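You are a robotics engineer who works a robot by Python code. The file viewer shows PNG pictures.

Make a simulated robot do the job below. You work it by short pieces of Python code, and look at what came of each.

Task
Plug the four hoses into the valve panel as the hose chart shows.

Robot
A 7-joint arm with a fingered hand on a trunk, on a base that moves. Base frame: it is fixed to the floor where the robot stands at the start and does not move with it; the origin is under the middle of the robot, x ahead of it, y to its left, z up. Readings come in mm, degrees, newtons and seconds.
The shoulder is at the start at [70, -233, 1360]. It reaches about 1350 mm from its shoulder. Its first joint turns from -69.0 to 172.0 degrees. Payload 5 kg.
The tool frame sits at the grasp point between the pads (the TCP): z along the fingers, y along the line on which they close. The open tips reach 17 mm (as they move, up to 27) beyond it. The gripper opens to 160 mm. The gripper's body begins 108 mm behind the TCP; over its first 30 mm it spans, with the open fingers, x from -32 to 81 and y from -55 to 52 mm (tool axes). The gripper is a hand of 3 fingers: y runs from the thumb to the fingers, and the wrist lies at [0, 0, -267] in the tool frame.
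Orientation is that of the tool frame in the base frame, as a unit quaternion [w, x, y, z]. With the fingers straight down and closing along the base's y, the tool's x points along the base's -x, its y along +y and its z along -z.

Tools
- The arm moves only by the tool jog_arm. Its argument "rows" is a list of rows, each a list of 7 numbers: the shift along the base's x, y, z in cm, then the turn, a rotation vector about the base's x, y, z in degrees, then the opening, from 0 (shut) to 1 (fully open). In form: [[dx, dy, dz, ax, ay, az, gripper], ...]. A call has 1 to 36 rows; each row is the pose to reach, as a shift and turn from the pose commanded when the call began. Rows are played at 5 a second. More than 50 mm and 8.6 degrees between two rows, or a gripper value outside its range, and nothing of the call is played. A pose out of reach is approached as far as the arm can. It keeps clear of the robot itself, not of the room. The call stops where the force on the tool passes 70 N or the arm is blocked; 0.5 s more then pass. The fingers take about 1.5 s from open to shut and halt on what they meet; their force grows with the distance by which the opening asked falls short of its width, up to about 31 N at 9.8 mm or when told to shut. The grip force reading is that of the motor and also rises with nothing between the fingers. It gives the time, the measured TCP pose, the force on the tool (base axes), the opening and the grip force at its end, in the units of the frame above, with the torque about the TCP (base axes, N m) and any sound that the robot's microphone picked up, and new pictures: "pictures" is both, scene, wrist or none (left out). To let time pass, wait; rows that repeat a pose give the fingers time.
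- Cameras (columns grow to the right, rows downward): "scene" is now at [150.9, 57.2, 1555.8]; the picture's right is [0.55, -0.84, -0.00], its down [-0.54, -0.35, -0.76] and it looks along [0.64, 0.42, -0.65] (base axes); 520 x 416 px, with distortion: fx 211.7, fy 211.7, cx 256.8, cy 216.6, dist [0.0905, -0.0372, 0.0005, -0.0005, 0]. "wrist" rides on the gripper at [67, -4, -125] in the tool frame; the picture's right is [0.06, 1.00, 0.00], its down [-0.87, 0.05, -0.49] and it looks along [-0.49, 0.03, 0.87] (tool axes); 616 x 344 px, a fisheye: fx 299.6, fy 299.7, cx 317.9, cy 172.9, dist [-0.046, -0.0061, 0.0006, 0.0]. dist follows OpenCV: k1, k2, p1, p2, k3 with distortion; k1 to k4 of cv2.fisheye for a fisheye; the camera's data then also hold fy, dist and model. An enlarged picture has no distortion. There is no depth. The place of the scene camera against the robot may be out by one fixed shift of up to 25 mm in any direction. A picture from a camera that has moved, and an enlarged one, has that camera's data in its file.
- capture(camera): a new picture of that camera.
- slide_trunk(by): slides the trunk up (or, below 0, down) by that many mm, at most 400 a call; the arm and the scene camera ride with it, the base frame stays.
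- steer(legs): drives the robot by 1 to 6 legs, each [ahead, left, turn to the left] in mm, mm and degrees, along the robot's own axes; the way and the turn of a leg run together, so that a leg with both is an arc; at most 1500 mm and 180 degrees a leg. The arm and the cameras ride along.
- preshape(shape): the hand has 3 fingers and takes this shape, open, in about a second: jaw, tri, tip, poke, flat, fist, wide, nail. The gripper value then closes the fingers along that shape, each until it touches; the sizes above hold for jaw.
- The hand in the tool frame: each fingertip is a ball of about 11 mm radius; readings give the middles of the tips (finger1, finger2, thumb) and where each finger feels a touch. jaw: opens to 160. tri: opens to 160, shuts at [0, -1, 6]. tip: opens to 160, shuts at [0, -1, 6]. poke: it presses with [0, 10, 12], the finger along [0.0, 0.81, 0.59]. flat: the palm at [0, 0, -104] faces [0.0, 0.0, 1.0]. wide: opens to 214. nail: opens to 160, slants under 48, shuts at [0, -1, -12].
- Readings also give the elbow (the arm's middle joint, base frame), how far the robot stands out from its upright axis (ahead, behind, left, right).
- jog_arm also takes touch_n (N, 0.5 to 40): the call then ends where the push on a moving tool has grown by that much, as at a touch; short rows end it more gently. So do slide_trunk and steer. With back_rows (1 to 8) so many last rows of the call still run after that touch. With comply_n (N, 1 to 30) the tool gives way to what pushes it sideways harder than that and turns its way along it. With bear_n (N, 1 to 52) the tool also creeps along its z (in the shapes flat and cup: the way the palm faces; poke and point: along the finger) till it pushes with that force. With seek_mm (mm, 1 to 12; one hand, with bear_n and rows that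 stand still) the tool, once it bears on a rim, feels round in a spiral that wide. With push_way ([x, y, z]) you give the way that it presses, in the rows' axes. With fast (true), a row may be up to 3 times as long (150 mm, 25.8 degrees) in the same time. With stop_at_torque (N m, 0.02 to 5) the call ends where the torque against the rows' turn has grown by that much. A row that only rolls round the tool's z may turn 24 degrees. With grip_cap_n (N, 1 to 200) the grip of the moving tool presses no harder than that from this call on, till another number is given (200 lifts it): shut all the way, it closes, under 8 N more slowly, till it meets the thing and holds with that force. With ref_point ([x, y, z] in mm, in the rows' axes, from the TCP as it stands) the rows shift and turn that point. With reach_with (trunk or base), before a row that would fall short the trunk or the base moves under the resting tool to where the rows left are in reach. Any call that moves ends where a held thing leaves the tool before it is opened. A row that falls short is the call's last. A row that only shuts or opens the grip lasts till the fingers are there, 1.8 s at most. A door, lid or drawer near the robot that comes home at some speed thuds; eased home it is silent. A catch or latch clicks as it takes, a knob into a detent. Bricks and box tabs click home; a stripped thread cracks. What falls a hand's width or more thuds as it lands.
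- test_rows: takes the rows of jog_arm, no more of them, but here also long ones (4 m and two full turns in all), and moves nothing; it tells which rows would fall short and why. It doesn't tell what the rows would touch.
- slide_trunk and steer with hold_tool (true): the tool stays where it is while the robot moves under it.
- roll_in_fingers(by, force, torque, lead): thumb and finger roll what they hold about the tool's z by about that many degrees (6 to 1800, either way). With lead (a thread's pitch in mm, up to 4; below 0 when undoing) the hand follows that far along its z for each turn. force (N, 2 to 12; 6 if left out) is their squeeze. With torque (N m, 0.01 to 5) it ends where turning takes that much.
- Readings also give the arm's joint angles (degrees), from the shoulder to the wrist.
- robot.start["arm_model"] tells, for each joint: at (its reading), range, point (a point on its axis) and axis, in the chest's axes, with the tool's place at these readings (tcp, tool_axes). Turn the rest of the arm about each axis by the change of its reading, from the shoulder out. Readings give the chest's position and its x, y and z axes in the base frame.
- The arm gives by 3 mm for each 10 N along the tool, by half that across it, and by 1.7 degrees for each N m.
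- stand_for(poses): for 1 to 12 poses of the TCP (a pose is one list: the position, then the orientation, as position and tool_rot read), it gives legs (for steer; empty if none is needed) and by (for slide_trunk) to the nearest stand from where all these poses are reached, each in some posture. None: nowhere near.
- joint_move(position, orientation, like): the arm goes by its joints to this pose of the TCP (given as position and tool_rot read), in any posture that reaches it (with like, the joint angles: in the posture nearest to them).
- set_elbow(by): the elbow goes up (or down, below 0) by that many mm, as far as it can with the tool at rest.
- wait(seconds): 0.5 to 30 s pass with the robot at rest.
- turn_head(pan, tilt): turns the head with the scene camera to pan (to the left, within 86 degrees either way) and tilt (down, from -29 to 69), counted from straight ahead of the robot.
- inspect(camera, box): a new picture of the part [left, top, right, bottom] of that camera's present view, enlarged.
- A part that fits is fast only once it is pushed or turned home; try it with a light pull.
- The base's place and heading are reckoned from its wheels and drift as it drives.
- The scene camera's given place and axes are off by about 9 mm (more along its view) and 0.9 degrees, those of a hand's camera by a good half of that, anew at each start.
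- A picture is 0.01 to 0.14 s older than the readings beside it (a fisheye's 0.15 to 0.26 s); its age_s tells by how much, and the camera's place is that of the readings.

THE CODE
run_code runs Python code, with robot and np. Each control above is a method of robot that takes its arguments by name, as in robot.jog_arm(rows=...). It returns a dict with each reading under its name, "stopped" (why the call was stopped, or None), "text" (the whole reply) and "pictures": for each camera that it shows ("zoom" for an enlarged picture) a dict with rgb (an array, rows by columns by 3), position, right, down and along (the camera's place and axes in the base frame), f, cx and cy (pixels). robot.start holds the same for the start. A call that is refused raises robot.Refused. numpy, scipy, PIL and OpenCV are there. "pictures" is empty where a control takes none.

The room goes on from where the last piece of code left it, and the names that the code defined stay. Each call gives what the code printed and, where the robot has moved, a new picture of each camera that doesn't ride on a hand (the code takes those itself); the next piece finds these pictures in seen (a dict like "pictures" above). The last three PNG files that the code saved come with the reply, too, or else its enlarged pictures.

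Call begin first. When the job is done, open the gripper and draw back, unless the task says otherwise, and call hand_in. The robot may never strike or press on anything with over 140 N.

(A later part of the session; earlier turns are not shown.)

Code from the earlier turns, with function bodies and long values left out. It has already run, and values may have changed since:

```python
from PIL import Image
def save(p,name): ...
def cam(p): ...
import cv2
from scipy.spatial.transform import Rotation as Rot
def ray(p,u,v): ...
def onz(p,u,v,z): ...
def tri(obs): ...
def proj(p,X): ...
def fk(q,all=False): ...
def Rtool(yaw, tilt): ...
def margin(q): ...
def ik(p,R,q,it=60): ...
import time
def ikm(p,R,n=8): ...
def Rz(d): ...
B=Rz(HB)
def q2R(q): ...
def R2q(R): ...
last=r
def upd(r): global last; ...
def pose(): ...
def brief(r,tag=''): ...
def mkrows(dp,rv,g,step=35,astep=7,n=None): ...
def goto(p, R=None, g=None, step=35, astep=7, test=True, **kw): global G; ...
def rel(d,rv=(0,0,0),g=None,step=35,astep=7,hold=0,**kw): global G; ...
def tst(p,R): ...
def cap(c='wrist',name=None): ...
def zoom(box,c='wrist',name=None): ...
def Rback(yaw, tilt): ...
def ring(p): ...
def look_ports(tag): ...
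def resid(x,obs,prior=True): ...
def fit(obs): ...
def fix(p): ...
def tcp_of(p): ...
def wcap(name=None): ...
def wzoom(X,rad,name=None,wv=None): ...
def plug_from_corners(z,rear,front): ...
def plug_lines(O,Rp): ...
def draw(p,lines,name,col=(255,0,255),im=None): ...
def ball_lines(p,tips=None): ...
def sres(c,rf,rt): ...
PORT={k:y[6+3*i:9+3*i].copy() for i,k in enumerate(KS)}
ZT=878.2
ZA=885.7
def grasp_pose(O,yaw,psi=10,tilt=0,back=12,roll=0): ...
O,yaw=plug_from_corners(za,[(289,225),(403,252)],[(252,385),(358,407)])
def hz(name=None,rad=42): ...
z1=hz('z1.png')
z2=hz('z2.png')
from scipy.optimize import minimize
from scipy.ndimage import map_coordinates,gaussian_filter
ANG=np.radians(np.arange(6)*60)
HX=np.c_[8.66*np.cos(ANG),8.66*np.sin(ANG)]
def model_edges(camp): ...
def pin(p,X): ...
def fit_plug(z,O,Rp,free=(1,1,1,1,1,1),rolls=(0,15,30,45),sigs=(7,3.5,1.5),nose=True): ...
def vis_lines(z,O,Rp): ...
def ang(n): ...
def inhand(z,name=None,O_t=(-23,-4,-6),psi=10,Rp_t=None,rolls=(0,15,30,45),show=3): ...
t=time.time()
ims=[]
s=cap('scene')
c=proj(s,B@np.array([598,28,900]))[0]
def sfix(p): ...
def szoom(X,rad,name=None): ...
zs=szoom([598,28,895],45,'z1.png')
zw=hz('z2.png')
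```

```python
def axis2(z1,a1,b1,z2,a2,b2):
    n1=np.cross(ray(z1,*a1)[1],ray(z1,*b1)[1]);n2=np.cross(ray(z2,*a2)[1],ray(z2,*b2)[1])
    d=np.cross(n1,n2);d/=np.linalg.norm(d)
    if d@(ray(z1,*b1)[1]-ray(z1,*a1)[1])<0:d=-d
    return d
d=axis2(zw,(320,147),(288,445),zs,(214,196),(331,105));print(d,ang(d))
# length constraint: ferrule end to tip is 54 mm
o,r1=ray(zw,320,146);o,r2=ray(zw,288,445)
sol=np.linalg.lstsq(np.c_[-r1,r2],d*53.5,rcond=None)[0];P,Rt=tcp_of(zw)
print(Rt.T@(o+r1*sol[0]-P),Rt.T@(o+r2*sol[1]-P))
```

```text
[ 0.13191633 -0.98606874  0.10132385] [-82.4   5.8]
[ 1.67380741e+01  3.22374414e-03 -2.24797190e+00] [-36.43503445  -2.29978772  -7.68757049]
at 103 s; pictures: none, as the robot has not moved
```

```python
import inspect as _insp
def fit_plug(z,O,Rp,free=(1,1,1,1,1,1),rolls=(0,),sigs=(7,3.5,1.5),pen=None,starts=((0,0,0),),dil=5):
    im=np.log(z['rgb'].astype(float)+25);free=np.array(free,bool)
    mx=z['rgb'].max(2).astype(float);mn=z['rgb'].min(2)
    fing=(mx<110)&((mx-mn)<0.22*mx+3);fing=cv2.morphologyEx(fing.astype(np.uint8),cv2.MORPH_OPEN,np.ones((25,25),np.uint8))
    GR={}
    for sg in sigs:
        gx=np.stack([gaussian_filter(im[...,c],sg,order=(0,1)) for c in range(3)],-1);gy=np.stack([gaussian_filter(im[...,c],sg,order=(1,0)) for c in range(3)],-1)
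        T=np.stack([(gx*gx).sum(-1),(gx*gy).sum(-1),(gy*gy).sum(-1)],0)*sg**2
        k=int(sg*2)+2*dil+1
        T[:,cv2.dilate(fing,cv2.getStructuringElement(cv2.MORPH_ELLIPSE,(k,k)))>0]=0
        GR[sg]=T
    def po(v,O,Rp):
        w6=np.zeros(6);w6[free]=v
        Rn=Rp@Rot.from_rotvec(w6[3:]*[5,2.5,2.5],degrees=True).as_matrix()
        return O+Rp@w6[:3]+(Rp-Rn)@[-12,0,0],Rn
    def score(O,Rp,sg,S):
        P3,D3=S
        a=pin(z,O+P3@Rp.T);d=pin(z,O+(P3+D3*.1)@Rp.T)-a;d/=np.linalg.norm(d,axis=1)[:,None]+1e-9
        T=[map_coordinates(t,[a[:,1],a[:,0]],order=1) for t in GR[sg]]
        g=np.sqrt(np.maximum(T[0]*d[:,1]**2-2*T[1]*d[:,0]*d[:,1]+T[2]*d[:,0]**2,0))
        return np.mean(np.sqrt(g+0.002))-(pen(O,Rp) if pen else 0)
    def samp(O,Rp):
        S=model_edges(Rp.T@(z['position']-O))
        return np.concatenate([a+np.outer((np.arange(n)+.5)/n,b-a) for a,b,n in S]),np.concatenate([np.tile((b-a)/np.linalg.norm(b-a),(n,1)) for a,b,n in S])
    res=[]
    for ro in rolls:
      for st in starts:
        Oc,Rc=np.array(O,float)+Rp@np.array(st,float),Rp@Rot.from_euler('x',ro,degrees=True).as_matrix()
        for sg in sigs:
            S=samp(Oc,Rc);k=free.sum()
            for rep in range(2):
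                s=minimize(lambda v:-score(*po(v,Oc,Rc),sg,S),np.zeros(k),method='Nelder-Mead',options=dict(initial_simplex=np.r_[np.zeros((1,k)),np.eye(k)*sg*.25*(1-2*rep)],xatol=.03,fatol=3e-5,maxfev=400))
                Oc,Rc=po(s.x,Oc,Rc)
        res.append((-s.fun,Oc,Rc))
    res.sort(key=lambda t:-t[0]);return res
def inhand(z,name=None,O_t=(-25,-3,-5),psi=6,rolls=(0,20,-20),show=2,z0=-4.5):
    P,Rt=tcp_of(z)
    Rp0=Rt@np.diag([-1,1,-1])@Rz(-psi)
    def pen(O,Rp):
        o=Rt.T@(O-P);n=Rt.T@Rp[:,0];zz=o[2]+(-3-o[0])/n[0]*n[2]
        return 0.002*(zz-z0)**2
    res=fit_plug(z,P+Rt@np.array(O_t),Rp0,rolls=rolls,pen=pen,starts=((0,0,0),(-3,0,0)),dil=8)
    for s,O,Rp in res[:show]:
        n=Rt.T@Rp[:,0];print(' score %.3f'%s,'O_tool',(Rt.T@(O-P)).round(1),'psi %.1f up %.1f'%(np.degrees(np.arctan2(-n[1],-n[0])),np.degrees(np.arcsin(-n[2]))),'yaw,pitch',ang(Rp[:,0]),'tip',(O+16*Rp[:,0]).round(1))
    s,O,Rp=res[0]
    if name: draw(z,vis_lines(z,O,Rp),name)
    return Rt.T@(O-P),Rt.T@Rp
def ontable(O,yaw,name=None):
    wv=wcap();z=wzoom(O-12*Rz(yaw)[:,0],45,None,wv)
    O=np.array([O[0],O[1],ZA])
    res=fit_plug(z,O,Rz(yaw),free=(1,1,0,0,0,1),sigs=(10,5,2),starts=[(a,b,0) for a in(-4,0,4) for b in(-3,3)])
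    s,O,Rp=res[0]
    if name: draw(z,vis_lines(z,O,Rp),name)
    print('ontable %.3f'%s,O.round(1),ang(Rp[:,0]))
    return O,ang(Rp[:,0])[0],tcp_of(z)[0]
inhand(zw,'z3.png',O_t=(-22,-2,-5))
r=rel([0,0,-16],step=1.5,touch_n=2);brief(r)
rel([0,0,0],hold=2,bear_n=2,grip_cap_n=5)
r=rel([0,0,0],g=0.18,hold=3);brief(r)
r=rel([0,0,30],step=10);upd(robot.wait(seconds=.5))
O,yaw,cur=ontable(O,-86,'z1.png')
```

```text
score 0.298 O_tool [-20.8  -1.5  -5.9] psi 3.3 up 5.5 yaw,pitch [-83.2   5.5] tip [602.6  -6.8 899.8]
 score 0.298 O_tool [-20.8  -1.5  -5.9] psi 3.2 up 5.5 yaw,pitch [-83.1   5.5] tip [602.6  -6.8 899.8]
 t 104.8 pos(b) [599.4  30.2 886.2] F(b) [ 0.  -0.4  1. ] T(b) [ 0.    0.   -0.02] w 4.1 gf 24.8 q [104, 59, -124, 122, -68, -5, 139] STOP: stopped in row 7: the force on the tool changed by as much as was asked; the commanded pose now lies on the row's line, as far along as the tool got {'touch': [[8.6, 5.0, -2.4], [-12.0, 6.0, -4.9], [-2.3, -7.8, -2.6]]}
 t 107.8 pos(b) [597.1  30.4 884.7] F(b) [ 0.3 -0.3  0.4] T(b) [-0.02  0.02  0.01] w 27.9 gf 0.0 q [104, 59, -124, 122, -68, -5, 139] STOP: None {}
ontable 0.466 [600.9   8.1 885.7] [-85.7   0. ]
at 109 s; pictures: scene, z3.png, z1.png
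```

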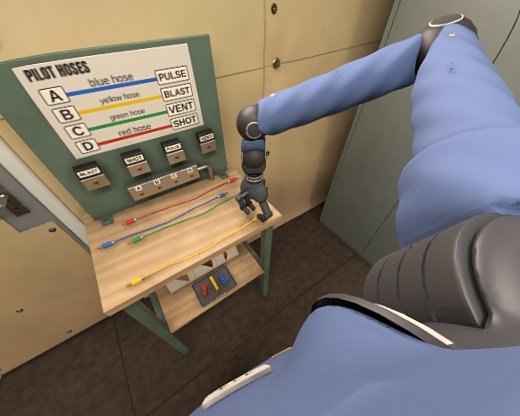

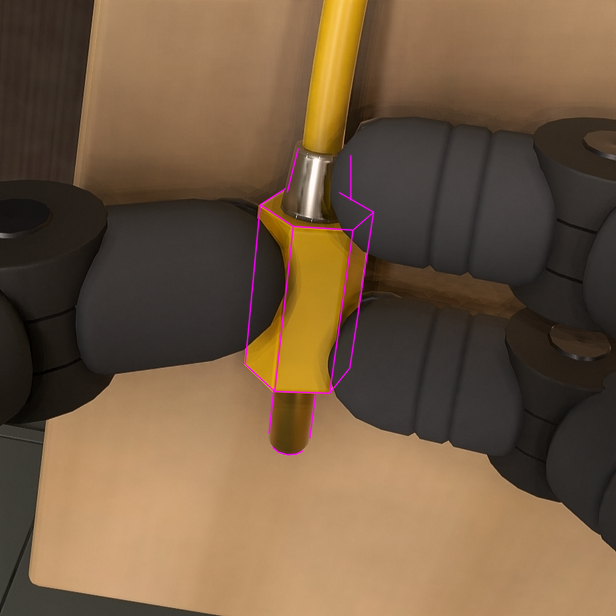

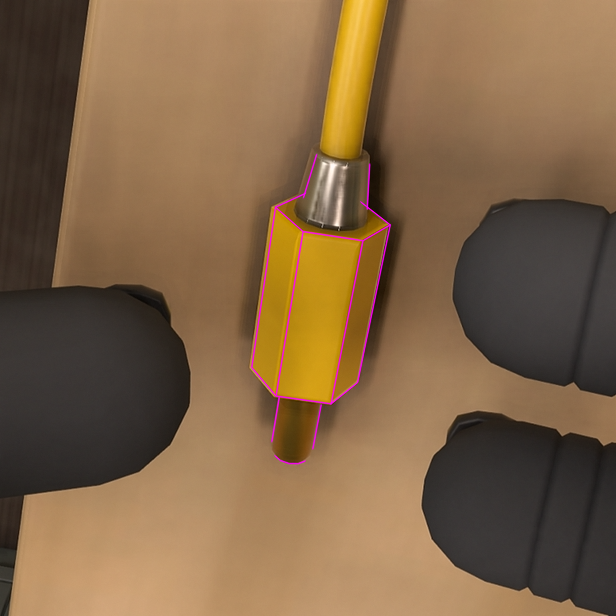

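```python
def pick(O,yaw,psi=6,tilt=0,back=14,roll=0,g=0.18,cap_n=5,firm=20,lift=18,name='z2.png',pre='z1.png'):
    p,R=grasp_pose(O,yaw,psi,tilt,back,roll)
    goto(p+[0,0,26],R,g=g,step=20);upd(robot.wait(seconds=.5))
    O,yaw2,cur=ontable(O,yaw,pre)
    assert abs(yaw2-yaw)<6
    p,R=grasp_pose(O,yaw,psi,tilt,back,roll)
    rel([p[0]-cur[0],p[1]-cur[1],p[2]+6-cur[2]],step=10)
    r=rel([0,0,-12],step=1.5,touch_n=2.5);brief(r,'touch')
    assert r['stopped'] and abs((B.T@r['position'])[2]-p[2])<3.5
    r=rel([0,0,0],hold=2,bear_n=3)
    r=rel([0,0,0],g=0,hold=4,bear_n=3,grip_cap_n=cap_n);brief(r,'shut')
    r=rel([0,0,0],g=0,hold=3,bear_n=3,grip_cap_n=firm);brief(r,'firm');print(r['fingertips'])
    r=rel([0,0,lift],step=4);upd(robot.wait(seconds=.5));brief(last,'lift');print(last['fingertips'])
    return inhand(hz(),name)
H=pick(O,yaw,psi=6,tilt=5,back=15,roll=0)
zs=szoom([598,28,895],45,'z3.png')
```

```text
ontable 0.449 [600.5   7.5 885.7] [-85.9   0. ]
touch t 113.2 pos(b) [597.3  34.8 880.4] F(b) [ 0.7 -1.   1. ] T(b) [ 0.06 -0.04  0.  ] w 28.8 gf 0.2 q [103, 56, -124, 122, -71, -9, 144] STOP: stopped in row 6: the force on the tool changed by as much as was asked; the commanded pose now lies on the row's line, as far along as the tool got {'touch': [[20.6, 17.7, -0.8], None, None]}
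shut t 116.3 pos(b) [598.3  34.9 879.6] F(b) [-0.3 -0.   3.1] T(b) [0.01 0.01 0.03] w 7.9 gf 4.8 q [102, 56, -124, 122, -71, -9, 144] STOP: None {'touch': [[14.1, 4.5, -6.9], [-14.9, 7.3, -6.9], [-0.2, -9.8, -7.8]]}
firm t 117.3 pos(b) [598.3  34.9 879.6] F(b) [-0.9  0.6  3.2] T(b) [ 0.03  0.   -0.01] w 7.9 gf 5.0 q [102, 56, -124, 122, -71, -9, 144] STOP: None {'touch': [[13.4, 4.4, -7.2], [-14.3, 6.9, -7.7], [-0.3, -10.2, -7.0]]}
[[14.6, 10.0, -12.0], [-15.0, 15.4, -11.6], [-0.5, -18.8, -13.2]]
lift t 119.3 pos(b) [597.8  35.2 897.7] F(b) [-0.4 -0.2 -0.5] T(b) [0. 0. 0.] w 4.3 gf 17.7 q [104, 56, -123, 123, -72, -8, 144] STOP: None {'touch': [[10.2, 3.6, -8.1], [-14.7, 5.4, -5.8], [-0.7, -7.7, -7.4]]}
[[15.1, 10.8, -10.9], [-14.3, 12.8, -11.8], [-0.5, -16.4, -12.7]]
 score 0.271 O_tool [-27.6  -1.7  -0.8] psi 3.3 up -8.0 yaw,pitch [-83.   -2.8] tip [603.6  -9.7 900.3]
 score 0.254 O_tool [-27.2  -1.   -1.4] psi 6.4 up -8.6 yaw,pitch [-86.1  -3.5] tip [603.4  -9.2 900.7]
at 119 s; pictures: scene, z1.png, z2.png, z3.png
```

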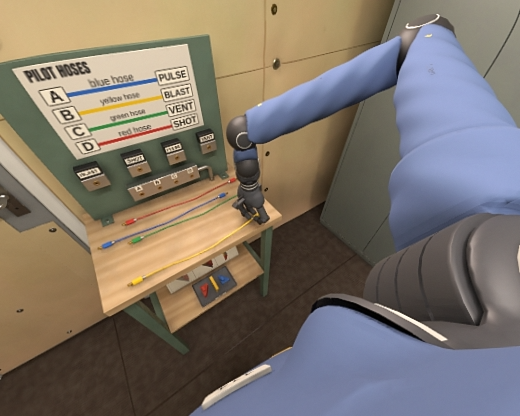

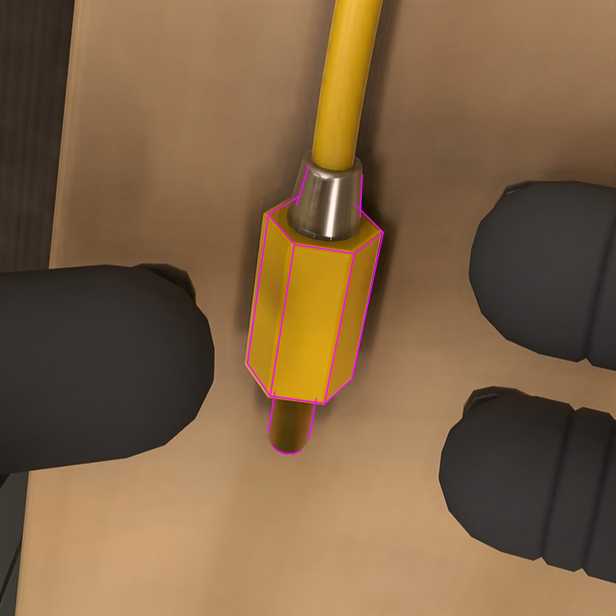

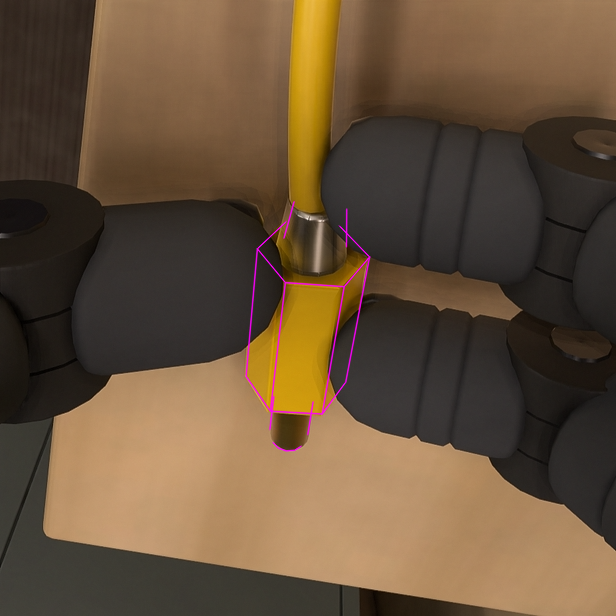

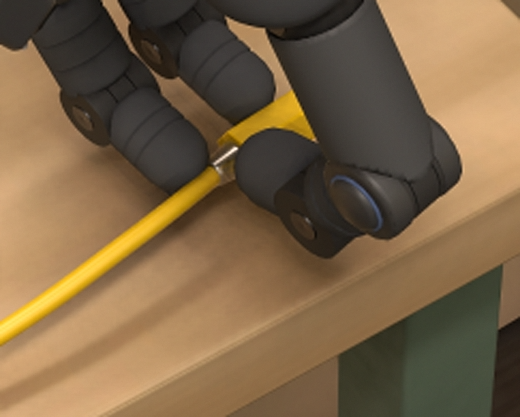

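```python
r=rel([0,0,0],g=0,hold=3,grip_cap_n=25);upd(robot.wait(seconds=3));brief(last)
H=inhand(hz(),'z1.png',O_t=(-27,-2,-2),z0=-5)
r=rel([0,20,90],step=12);upd(robot.wait(seconds=2));brief(last)
H=inhand(hz(),'z2.png',O_t=(-27,-2,-2),z0=-5)
robot.turn_head(pan=-12,tilt=48)
```

```text
t 123.3 pos(b) [597.9  35.2 897.7] F(b) [-0.8  0.6 -0.6] T(b) [-0.   -0.01  0.01] w 3.6 gf 17.5 q [104, 56, -123, 123, -72, -8, 144] STOP: None {'touch': [[9.8, 4.0, -8.4], [-15.9, 6.5, -3.8], [-1.8, -7.9, -7.3]]}
 score 0.274 O_tool [-27.1  -1.8  -1.2] psi 1.7 up -8.3 yaw,pitch [-81.5  -3.1] tip [603.8  -9.2 900.6]
 score 0.260 O_tool [-26.7  -1.7  -1.6] psi 3.3 up -8.5 yaw,pitch [-83.1  -3.3] tip [603.4  -8.8 900.9]
 t 127.5 pos(b) [597.5  54.7 987.5] F(b) [-0.8  0.7 -0.7] T(b) [ 0.01 -0.01  0.  ] w 3.5 gf 17.1 q [113, 55, -121, 127, -77, 0, 148] STOP: None {'touch': [[10.2, 4.4, -8.3], [-14.5, 6.5, -4.8], [-2.6, -8.5, -7.4]]}
 score 0.188 O_tool [-21.3  -1.6  -0.5] psi 2.7 up -15.4 yaw,pitch [-82.4 -10.3] tip [602.   18.2 985.3]
 score 0.179 O_tool [-22.3  -1.1   0.6] psi 7.2 up -15.9 yaw,pitch [-86.7 -10.8] tip [601.5  17.1 984.2]
at 129 s; pictures: scene, z1.png, z2.png
```

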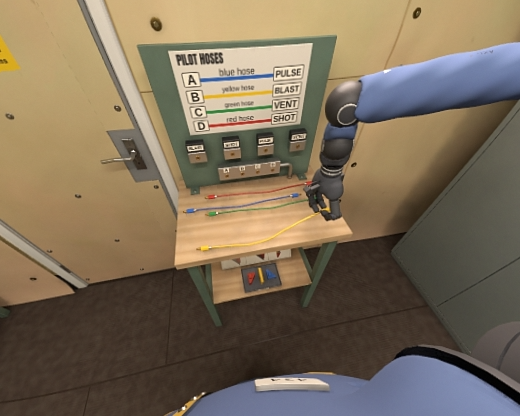

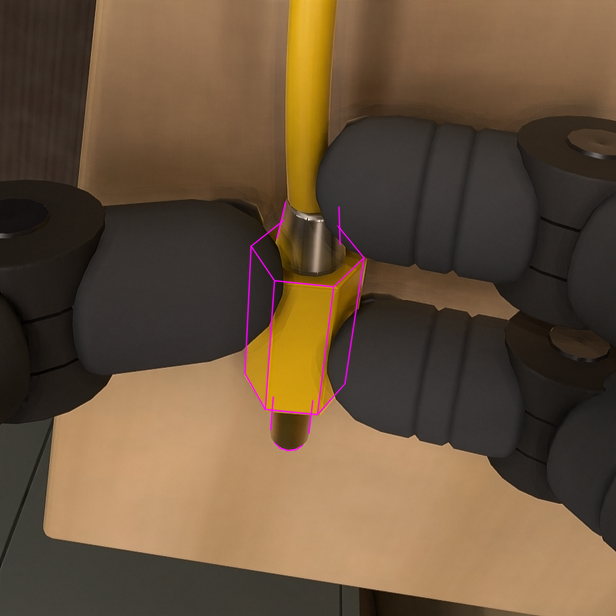

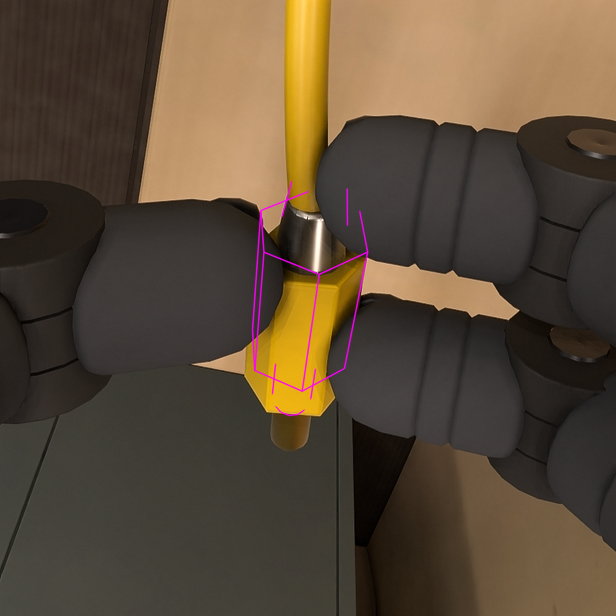

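```python
def set_hold(O_t,psi,up):
    global HO,HN,HPSI,HUP,HTIP
    HO=np.array(O_t,float);HPSI=psi;HUP=up
    HN=np.array([-np.cos(np.radians(psi))*np.cos(np.radians(up)),-np.sin(np.radians(psi))*np.cos(np.radians(up)),-np.sin(np.radians(up))])
    HTIP=HO+16*HN
set_hold([-27.3,-1.8,-1.0],2.5,-8.2)
def port_pose(k,gap,extra_tilt=0):
    R=Rback(HPSI-0.3,-HUP+extra_tilt)
    return PORT[k]-[gap,0,0]-R@HTIP,R
brief(goto([700,170,1000],Rback(-40,6),step=20,astep=5))
s1=cap('scene','a.png')
p,R=port_pose('B',60)
brief(goto(p+[0,0,25],R,step=20,astep=5))
p,R=port_pose('B',35)
brief(goto(p,R,step=10,astep=5));upd(robot.wait(seconds=.5))
wa=wcap('w1.png');z=hz('z1.png',55)
```

```text
t 130.9 pos(b) [701.6 168.3 999.9] F(b) [-0.6  0.4 -0.6] T(b) [ 0.04 -0.02  0.01] w 3.6 gf 17.0 q [111, 40, -119, 117, -72, 1, 114] STOP: None {'touch': [[9.4, 4.4, -8.5], [-15.5, 6.0, -3.8], [-1.7, -8.1, -5.9]]}
 t 133.2 pos(b) [819.9 288.9 970. ] F(b) [ 0.2 -0.6 -0.3] T(b) [-0.   -0.02  0.03] w 3.0 gf 19.8 q [107, 27, -120, 100, -63, 3, 70] STOP: None {'touch': [[10.2, 4.3, -8.2], [-15.2, 6.3, -4.7], [-2.8, -8.3, -6.1]]}
 t 134.5 pos(b) [844.3 287.4 947.4] F(b) [-1.   1.3 -0.9] T(b) [0.01 0.01 0.01] w 2.6 gf 17.6 q [105, 26, -121, 96, -62, 3, 68] STOP: None {'touch': [[9.2, 3.6, -7.7], [-16.0, 5.7, -4.7], [-1.7, -8.4, -6.1]]}
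at 136 s; pictures: scene, a.png, w1.png, z1.png
```

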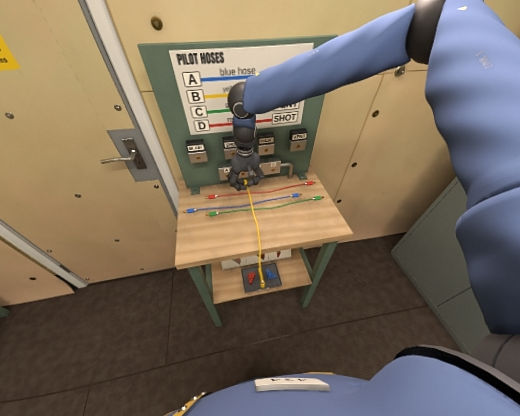

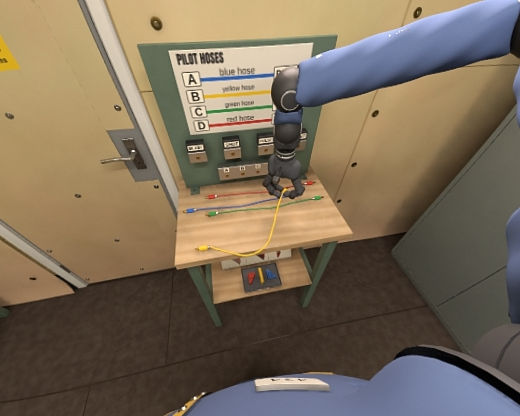

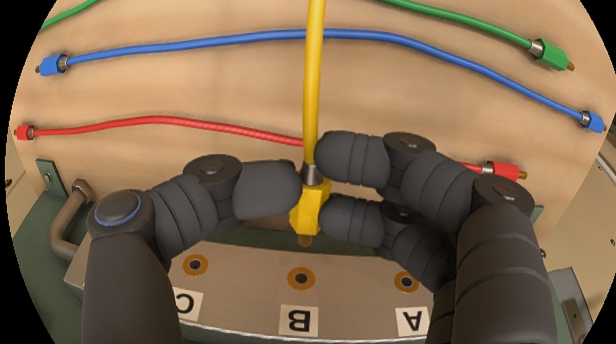

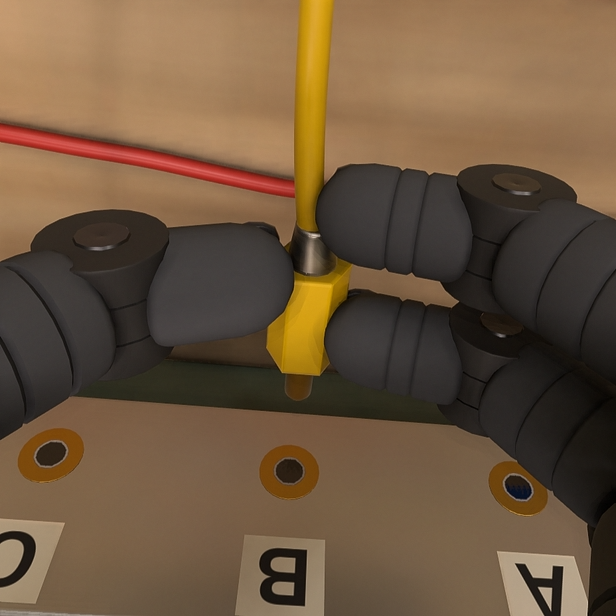

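```python
def see_port(k,name=None):
    wv=wcap();z=wzoom(PORT[k],17,None,wv);e=ring(z)
    if name: save(z,name)
    if e is None: return None,z
    o,d=ray(z,*e[0]);X=o+d*(PORT[k][0]-o[0])/d[0]
    return X,z
def align(k,name=None):
    X,z=see_port(k,name);P,Rt=tcp_of(z);tip=P+Rt@HTIP
    print('port seen',None if X is None else X.round(1),'tip',tip.round(1),'axis',ang(Rt@HN))
    return (PORT[k] if X is None else X)-tip
H=inhand(hz(),'z1.png',O_t=HO,z0=-5,psi=2.5)
d=align('B');print(d)
brief(rel(d-[10,0,0],step=6));upd(robot.wait(seconds=.5))
d=align('B');print(d)
z=hz('z2.png',50)
robot.turn_head(pan=-8,tilt=42)
zs=szoom([880,286,1020],130,'z3.png')
```

```text
score 0.243 O_tool [-26.5  -1.6  -3. ] psi 2.1 up -4.2 yaw,pitch [-0.1  4.4] tip [884.8 285.  954.3]
 score 0.243 O_tool [-26.4  -1.6  -3.1] psi 2.1 up -4.3 yaw,pitch [-0.1  4.3] tip [884.6 285.  954.4]
port seen [922.7 285.2 951.6] tip [885.9 284.7 951.3] axis [-0.5  0.4]
[36.81749887  0.47017464  0.26863415]
 t 140.2 pos(b) [869.6 286.4 947.1] F(b) [-0.2  0.2  0.1] T(b) [-0.01 -0.04  0.  ] w 2.6 gf 17.3 q [104, 24, -120, 92, -62, 4, 65] STOP: None {'touch': [[9.8, 4.5, -8.5], [-14.9, 4.9, -4.5], [-2.8, -8.9, -6.3]]}
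port seen None tip [912.3 286.1 952.1] axis [-0.5  0.3]
[10.43491657 -0.16789722 -1.53846936]
at 142 s; pictures: scene, z1.png, z2.png, z3.png
```

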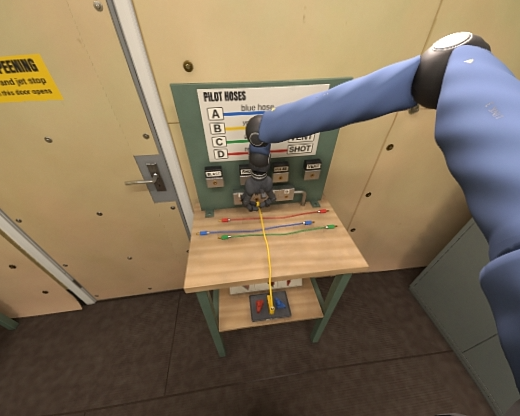

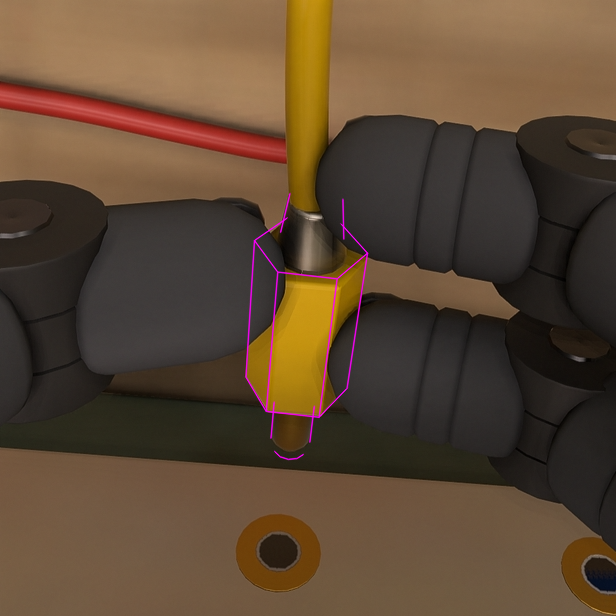

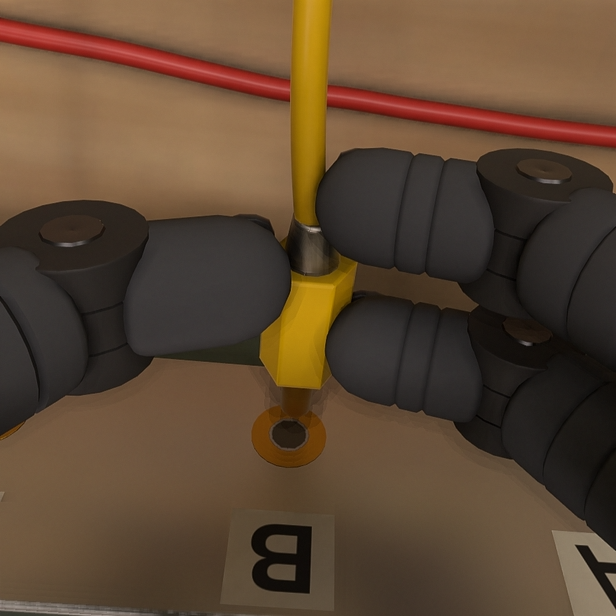

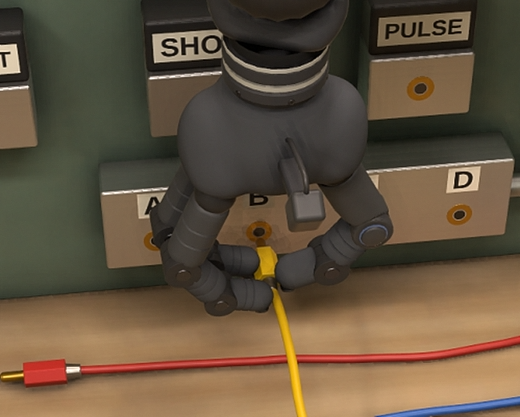

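```python
r=rel([20,0,-0.5],step=1.5,touch_n=3);brief(r)
upd(robot.wait(seconds=.5));brief(last);d=align('B');print(d)
z=hz('z2.png',40)
```

```text
t 145.3 pos(b) [885.8 286.3 945.7] F(b) [-0.  -1.5  0.2] T(b) [ 0.02  0.04 -0.06] w 2.3 gf 23.7 q [104, 24, -121, 90, -62, 5, 64] STOP: stopped in row 13: the force on the tool changed by as much as was asked; the commanded pose now lies on the row's line, as far along as the tool got {'touch': [[9.5, 4.7, -8.1], [-13.9, 6.1, -3.6], [-3.4, -8.4, -4.8]]}
 t 145.9 pos(b) [885.8 286.3 945.8] F(b) [-1.3 -1.6 -0.8] T(b) [ 0.    0.02 -0.06] w 2.3 gf 25.1 q [104, 24, -121, 90, -62, 5, 64] STOP: None {'touch': [[9.5, 4.3, -8.0], [-13.8, 6.5, -3.4], [-2.8, -7.8, -5.4]]}
port seen None tip [928.4 287.5 951.7] axis [-0.6  0.4]
[-5.7111163  -1.56783238 -1.19500537]
at 147 s; pictures: scene, z2.png
```

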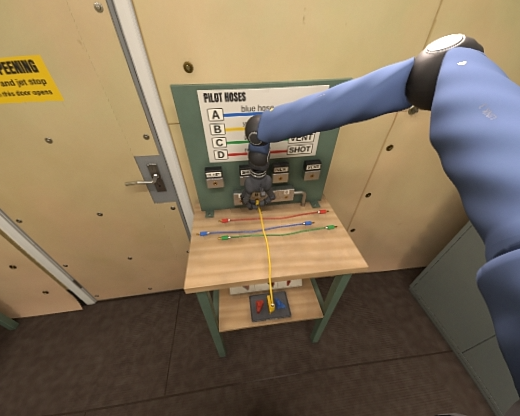

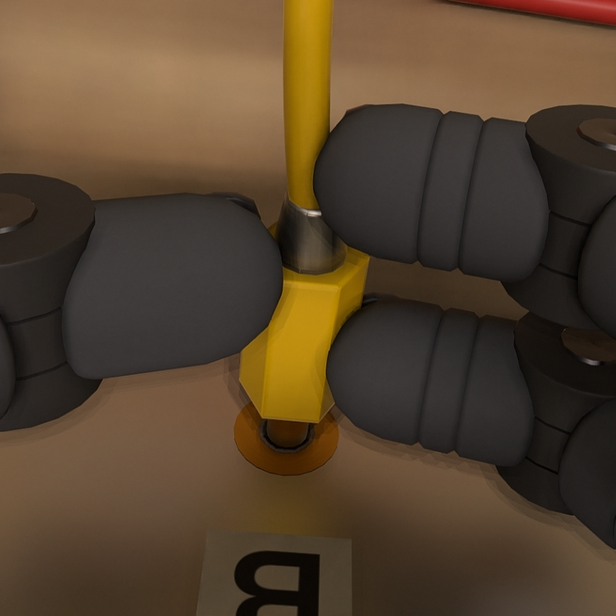

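```python
rel([0,-0.7,0])
r=rel([13,0,0],step=1.0,touch_n=10);brief(r);print(r['text'][-400:])
upd(robot.wait(seconds=.5));brief(last);d=align('B');print(d)
z=hz('z2.png',40)
```

```text
t 149.8 pos(b) [891.3 286.4 945.1] F(b) [-3.2  0.1 -0.4] T(b) [ 0.03 -0.03 -0.03] w 1.9 gf 24.6 q [104, 23, -121, 88, -62, 5, 63] STOP: stopped in row 12: the force on the tool changed by as much as was asked; the commanded pose now lies on the row's line, as far along as the tool got {'touch': [[9.9, 4.0, -7.8], [-14.3, 5.8, -4.1], [-2.9, -8.4, -6.4]]}
, 186.0]
robot x, y, heading: [-86.2, 395.4, 13.1]
stands out: [917.0, 280.0, 280.0, 529.0]
chest position: [-81.2, 391.8, 1363.7]
chest axes: [[0.9751, 0.2216, -0.0052], [-0.2216, 0.9751, 0.0031], [0.0057, -0.0019, 1.0]]
head pan, tilt: [-8.0, 41.9]
stopped in row 12: the force on the tool changed by as much as was asked; the commanded pose now lies on the row's line, as far along as the tool got
 t 150.4 pos(b) [891.3 286.4 945.1] F(b) [-2.1 -0.1 -0.7] T(b) [ 0.01 -0.02 -0.04] w 1.9 gf 24.6 q [104, 23, -121, 88, -62, 5, 63] STOP: None {'touch': [[10.0, 3.7, -7.9], [-15.0, 5.6, -3.7], [-3.2, -8.1, -5.5]]}
port seen None tip [934.5 285.9 951.8] axis [-0.6  0.5]
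[-11.79319944  -0.04148197  -1.25055118]
at 150 s; pictures: scene, z2.png
```

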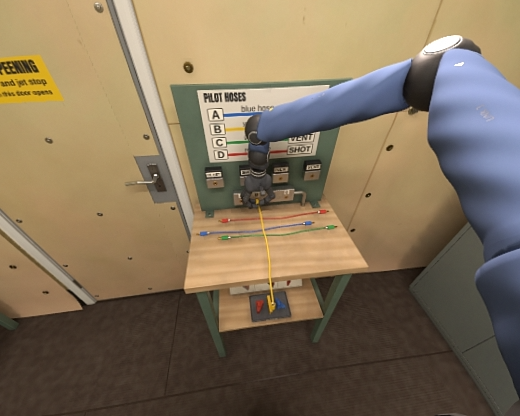

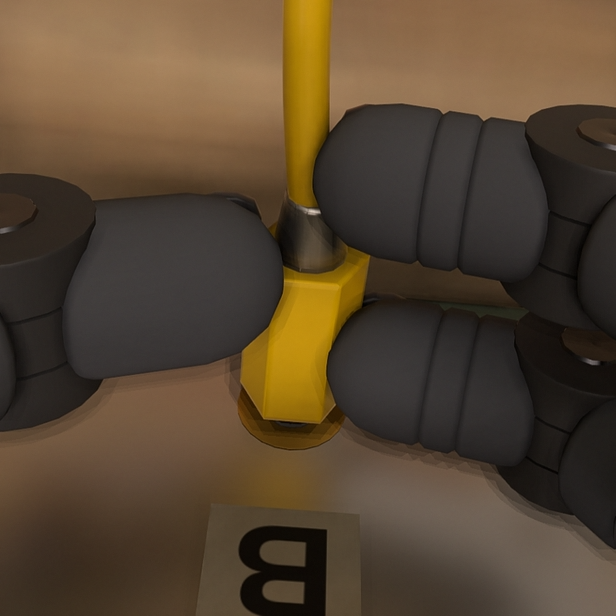

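```python
for i in range(7):
    r=rel([1.0,0,0],hold=2);brief(r,str(i))
    F=B.T@np.array(r['force'])
    if F[0]<-19 or 'click' in r['text']: break
print(r['text'][-300:])
d=align('B');print(d)
z=hz('z2.png',40)
```

```text
0 t 151.0 pos(b) [891.2 286.2 945.3] F(b) [-5.1  1.1 -0.4] T(b) [-0.03 -0.01  0.01] w 2.0 gf 24.8 q [104, 23, -121, 88, -62, 5, 63] STOP: None {'touch': [[10.1, 4.5, -8.3], [-16.1, 6.3, -3.5], [-2.0, -8.6, -5.8]]}
1 t 151.7 pos(b) [891.3 286.1 945.4] F(b) [-6.8  0.7 -0.6] T(b) [0.01 0.03 0.02] w 2.0 gf 24.7 q [104, 23, -121, 88, -62, 6, 63] STOP: None {'touch': [[9.6, 4.2, -8.2], [-16.1, 5.5, -3.4], [-3.4, -8.0, -5.4]]}
2 t 152.4 pos(b) [891.5 286.2 945.3] F(b) [-11.    0.7  -1.3] T(b) [-0.05 -0.03  0.01] w 2.0 gf 24.5 q [104, 23, -121, 88, -62, 6, 63] STOP: None {'touch': [[10.4, 3.5, -7.3], [-15.5, 5.8, -4.7], [-3.4, -8.4, -5.3]]}
3 t 153.1 pos(b) [891.5 286.2 945.3] F(b) [-11.2  -0.7  -0.8] T(b) [ 0.01 -0.05 -0.01] w 2.0 gf 24.2 q [104, 23, -121, 88, -62, 6, 63] STOP: None {'touch': [[9.5, 4.0, -8.7], [-15.6, 6.0, -4.2], [-3.3, -8.3, -5.3]]}
4 t 153.8 pos(b) [892.3 285.7 946.6] F(b) [-13.6   0.6  -0.4] T(b) [-0.03 -0.09  0.  ] w 2.0 gf 25.1 q [104, 23, -121, 88, -62, 6, 63] STOP: None {'touch': [[10.4, 3.9, -7.5], [-16.3, 5.3, -4.0], [-2.3, -8.4, -5.2]]}
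5 t 154.6 pos(b) [896.4 286.  945.7] F(b) [-9.9 -0.6  0.6] T(b) [ 0.01 -0.04 -0.03] w 2.0 gf 25.2 q [104, 23, -121, 88, -62, 6, 62] STOP: None {'touch': [[10.2, 4.3, -8.1], [-16.3, 5.8, -3.4], [-2.5, -7.3, -6.0]]}
6 t 155.4 pos(b) [896.1 286.4 946.1] F(b) [-10.7  -0.5  -0.9] T(b) [ 0.01 -0.09 -0.04] w 2.0 gf 24.8 q [104, 23, -121, 87, -62, 6, 62] STOP: None {'touch': [[10.1, 4.3, -8.0], [-15.9, 6.2, -4.4], [-2.9, -8.3, -5.4]]}
0]
trunk travel left (down, up): [-754.0, 186.0]
robot x, y, heading: [-86.3, 395.4, 13.1]
stands out: [921.0, 280.0, 280.0, 527.0]
chest position: [-81.9, 393.4, 1364.5]
chest axes: [[0.9751, 0.2216, -0.0045], [-0.2216, 0.9751, 0.0031], [0.005, -0.002, 1.0]]
head pan, tilt: [-8.0, 41.9]
heard: snap
port seen None tip [940.7 285.6 951.6] axis [-0.4  0.3]
[-18.03229228   0.24824888  -1.12679395]
at 156 s; pictures: scene, z2.png
```

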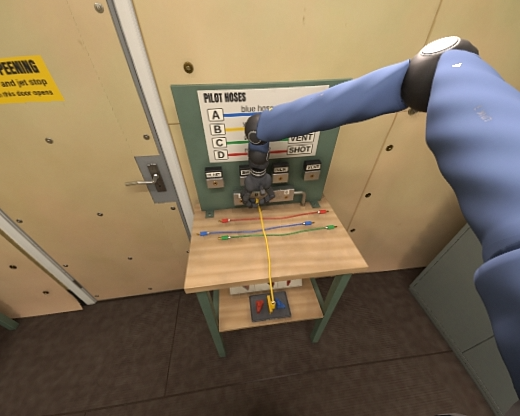

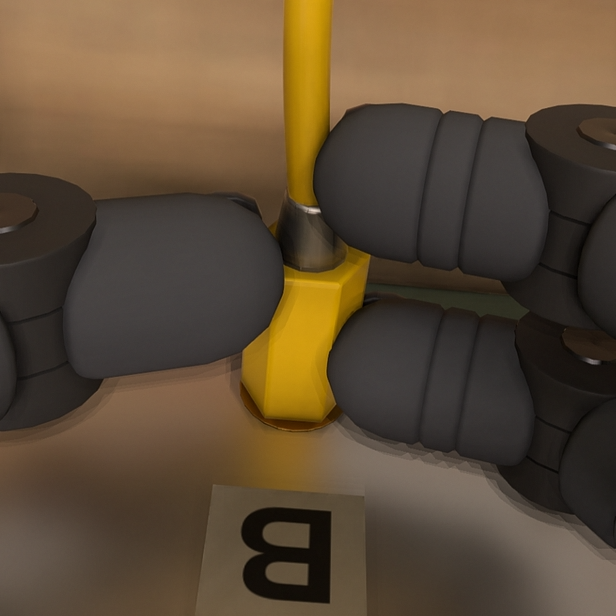

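```python
def brief(r,tag=''):
    print(tag,'t',r['time'],'pos',(B.T@np.array(r['position'])).round(1),'F',(B.T@np.array(r['force'])).round(1),'T',(B.T@np.array(r['wrist_torque'])).round(2),'w',r['grip_width'],'gf',r['grasp_force'],'q',np.round(r['joint angles']).astype(int).tolist(),('STOP:'+r['stopped'][:60]) if r['stopped'] else '',{k:r[k] for k in r if k in('heard','touch')})
for i in range(8):
    r=rel([-1.0,0,0],hold=2);brief(r,str(i))
    F=B.T@np.array(r['force'])
    if F[0]>4.5: break
z=hz('z2.png',40)
```

```text
0 t 156.3 pos [896.1 286.4 946.1] F [-8.3 -0.9 -1.1] T [-0.03 -0.01 -0.05] w 2.0 gf 24.6 q [104, 23, -121, 88, -62, 6, 62]  {'touch': [[10.1, 4.8, -7.9], [-16.3, 6.0, -3.4], [-3.3, -7.7, -6.0]]}
1 t 157.0 pos [896.  286.4 946.1] F [-3.9 -0.9  0.3] T [-0.02 -0.01  0.01] w 2.0 gf 25.3 q [104, 23, -121, 88, -62, 6, 63]  {'touch': [[10.3, 3.4, -7.4], [-16.5, 5.4, -3.9], [-2.2, -8.2, -5.7]]}
2 t 157.8 pos [896.  286.5 946.2] F [-1.4 -0.5 -1.4] T [-0.02  0.04 -0.03] w 2.0 gf 25.3 q [104, 23, -121, 88, -62, 6, 63]  {'touch': [[10.1, 3.9, -7.3], [-16.2, 5.9, -3.8], [-2.3, -7.9, -5.2]]}
3 t 158.9 pos [895.9 286.6 946. ] F [ 1.9 -0.5  0.8] T [-0.01 -0.01 -0.03] w 1.9 gf 25.2 q [104, 23, -120, 88, -62, 6, 63]  {'touch': [[9.8, 3.6, -7.9], [-14.9, 6.2, -4.5], [-3.0, -7.8, -5.5]]}
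4 t 159.6 pos [895.6 286.5 946.3] F [ 6.6  0.7 -1.2] T [-0.02  0.08  0.03] w 1.8 gf 25.0 q [104, 23, -120, 88, -62, 5, 63]  {'touch': [[10.2, 3.8, -7.9], [-15.5, 6.0, -3.2], [-1.8, -7.9, -5.6]]}
at 160 s; pictures: scene, z2.png
```

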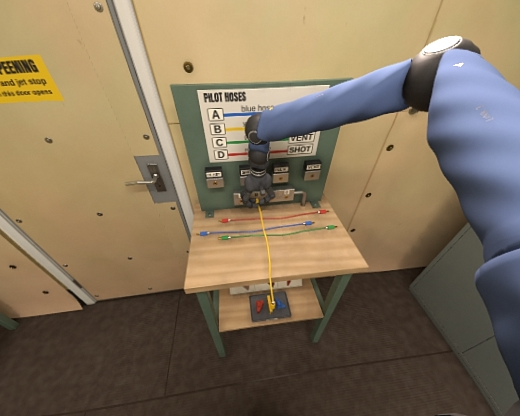

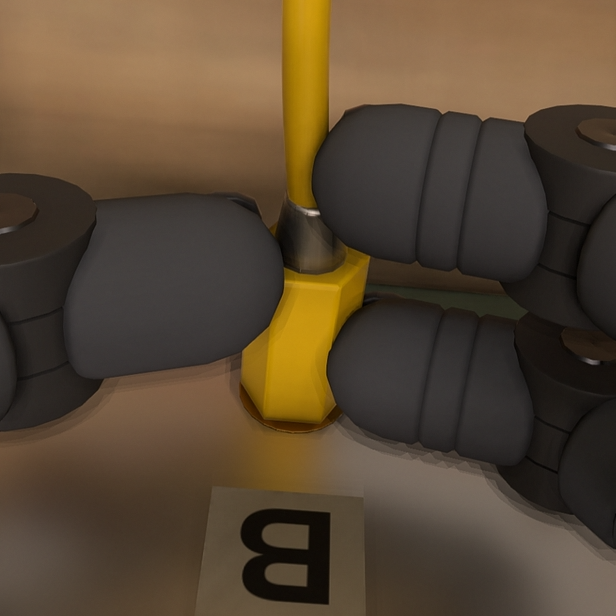

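```python
rel([1.6,0,0])
r=rel([0,0,0],g=0.18,hold=3);brief(r)
r=rel([-12,0,22],step=8,touch_n=5);brief(r)
r=rel([-70,0,70],step=25);brief(r);upd(robot.wait(seconds=.5))
wa=wcap('w1.png');z=wzoom(PORT['B']-[18,0,0],45,'z1.png',wa)
zs=szoom([650,286,870],260,'z3.png')
```

```text
t 161.9 pos [896.  286.6 946.5] F [-0.6 -0.1  0.2] T [-0.01  0.01  0.  ] w 27.9 gf 0.1 q [104, 23, -120, 88, -62, 6, 63]  {}
 t 163.7 pos [884.3 284.3 968.7] F [-0.1 -0.3 -0.1] T [-0.01  0.02  0.  ] w 27.9 gf 0.1 q [105, 24, -120, 90, -63, 6, 64]  {}
 t 165.5 pos [ 814.2  284.6 1036.8] F [-0.4  0.3 -0.6] T [-0.   -0.02  0.  ] w 27.9 gf 0.1 q [111, 28, -117, 102, -67, 6, 71]  {}
at 166 s; pictures: scene, w1.png, z1.png, z3.png
```

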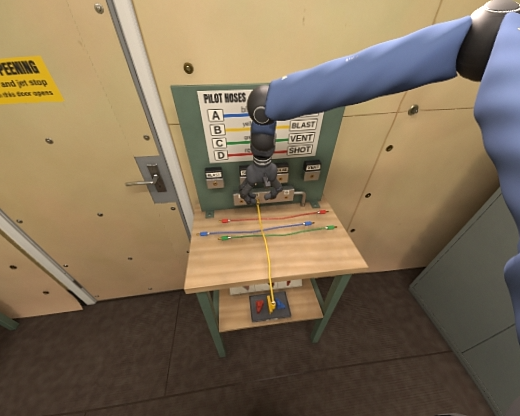

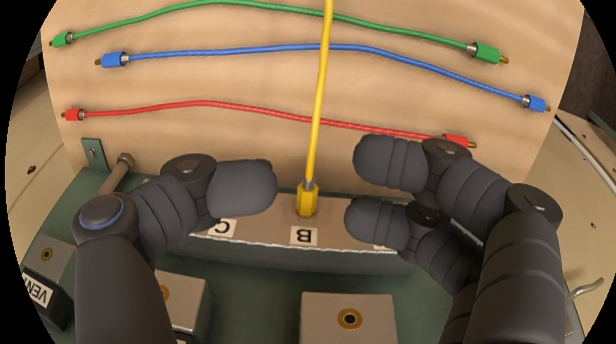

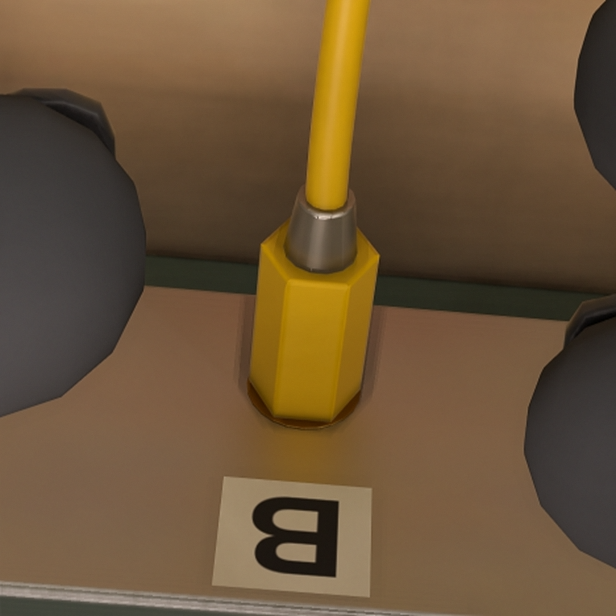

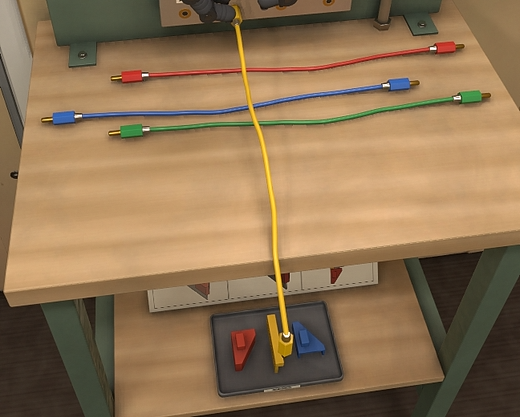

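```python
r=robot.turn_head(pan=-35,tilt=40);s=sfix(r['pictures']['scene'])
brief(goto([740,60,1060],Rback(-85,0)));upd(robot.wait(seconds=.5));print(B.T@last['elbow'])
wa=wcap('w1.png');s=sfix(cap('scene'))
```

```text
t 170.4 pos [ 738.9   60.2 1061.1] F [-0.6  0.5 -0.4] T [ 0.01 -0.    0.05] w 27.9 gf 0.0 q [116, 48, -121, 107, -75, 13, 141]  {}
[ 434.98375603 -226.70373175 1520.8       ]
at 171 s; pictures: scene, w1.png
```

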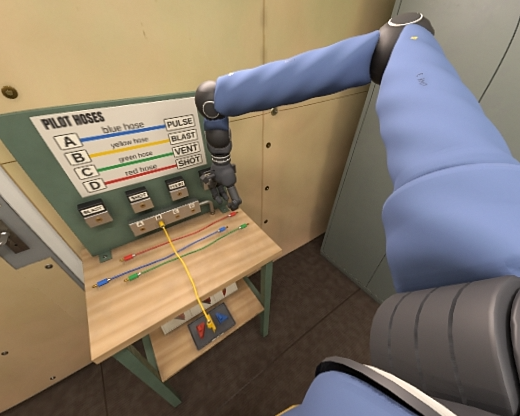

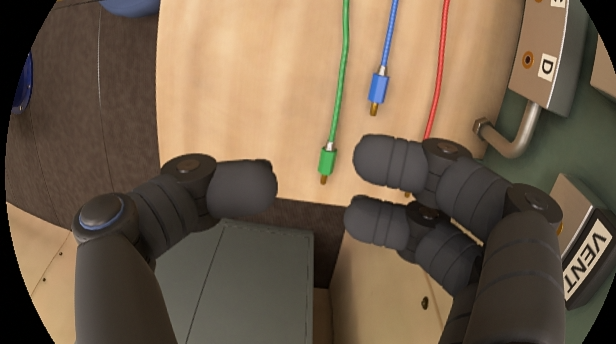

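```python
print('cab',onz(s,322,255,0).round(),onz(s,378,302,0).round(),onz(wa,313,232,0).round(),onz(wa,225,220,0).round())
print('gR',onz(wa,327,170,ZA).round(),onz(wa,330,143,ZA).round(),'bR',onz(wa,376,100,ZA).round(),onz(wa,383,68,ZA).round(),'red',onz(wa,428,138,ZA-4).round(),onz(wa,410,196,ZA).round())
print('edges',onz(wa,158,100,ZT).round(),onz(wa,300,203,ZT).round(),'pipe',onz(wa,482,128,ZT+5).round())
X,e=tri([(s,212,327),(zs,286,345)]);print('yellow free',X,e)
```

```text
cab [ 856. -899.   -0.] [ 316. -896.    0.] [ 858. -870.    0.] [ 395. -872.    0.]
gR [766. -32. 886.] [764.   1. 886.] bR [802.  56. 886.] [802.  90. 886.] red [872.  24. 882.] [872. -52. 886.]
edges [561.  26. 878.] [742. -86. 878.] pipe [939.  50. 883.]
yellow free [534.05081968 270.34148396 741.23255578] [8.2, 8.2]
at 171 s; pictures: none, as the robot has not moved
```

```python
def inhand2(name=None,**kw):
    return inhand(hz(),name,**{**dict(O_t=(-27,-2,-2),z0=-5,psi=3),**kw})
def pick(O,yaw,psi=6,tilt=5,back=15,roll=0,g=0.18,cap_n=5,firm=20,lift=18,name='z2.png',pre='z1.png'):
    O=np.array(O,float)
    p,R=grasp_pose(O,yaw,psi,tilt,back,roll)
    goto(p+[0,0,32],R,g=g,step=20);upd(robot.wait(seconds=.5))
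    O,yaw2,cur=ontable(O,yaw,pre)
    assert abs(yaw2-yaw)<8
    yaw=yaw2
    p,R=grasp_pose(O,yaw,psi,tilt,back,roll)
    goto(p+[0,0,22],R,step=20);upd(robot.wait(seconds=.5))
    O,yaw2,cur=ontable(O,yaw,pre)
    assert abs(yaw2-yaw)<3
    p,R=grasp_pose(O,yaw,psi,tilt,back,roll)
    rel([p[0]-cur[0],p[1]-cur[1],p[2]+6-cur[2]],step=10)
    r=rel([0,0,-12],step=1.5,touch_n=2.5);brief(r,'touch')
    assert r['stopped'] and abs((B.T@r['position'])[2]-p[2])<3.5
    r=rel([0,0,0],hold=2,bear_n=3)
    r=rel([0,0,0],g=0,hold=4,bear_n=3,grip_cap_n=cap_n);brief(r,'shut')
    r=rel([0,0,0],g=0,hold=3,bear_n=3,grip_cap_n=firm)
    r=rel([0,0,lift],step=4);upd(robot.wait(seconds=1.5));brief(last,'lift');print(last['fingertips'])
    return inhand2(name)
H=pick([766,-32,ZA],-87)
```

```text
ontable 0.392 [763.3 -35.6 885.7] [-91.3   0. ]
ontable 0.382 [764.8 -37.2 885.7] [-91.5   0. ]
touch t 177.2 pos [765.1  -7.3 880.7] F [0.1 0.6 0.9] T [ 0.02 -0.02  0.02] w 29.1 gf 0.0 q [104, 47, -127, 98, -66, 2, 135] STOP:stopped in row 5: the force on the tool changed by as much a {'touch': [[21.2, 18.1, -1.1], None, None]}
shut t 180.2 pos [764.4  -8.2 879.7] F [0.7 0.5 3.5] T [-0.02  0.01  0.03] w 9.1 gf 5.5 q [104, 47, -127, 99, -66, 2, 135]  {'touch': [[14.8, 5.8, -6.7], [-13.7, 7.1, -6.9], [0.1, -9.1, -7.5]]}
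lift t 184.3 pos [763.9  -7.9 896.4] F [-0.  -0.5 -1.7] T [-0.01  0.02 -0.03] w 3.1 gf 20.1 q [105, 48, -127, 99, -67, 2, 135]  {'touch': [[11.4, 3.5, -5.3], [-12.2, 6.1, -3.2], [-4.2, -8.0, -4.0]]}
[[15.6, 10.6, -12.0], [-15.2, 12.6, -10.9], [0.7, -16.1, -12.9]]
 score 0.256 O_tool [-25.1  -2.1  -3.1] psi 4.3 up -4.1 yaw,pitch [-89.6   0.8] tip [765.6 -49.1 902. ]
 score 0.255 O_tool [-24.6  -2.   -3.7] psi 4.7 up -4.2 yaw,pitch [-89.9   0.7] tip [765.5 -48.6 902.5]
at 184 s; pictures: scene, z1.png, z2.png
```

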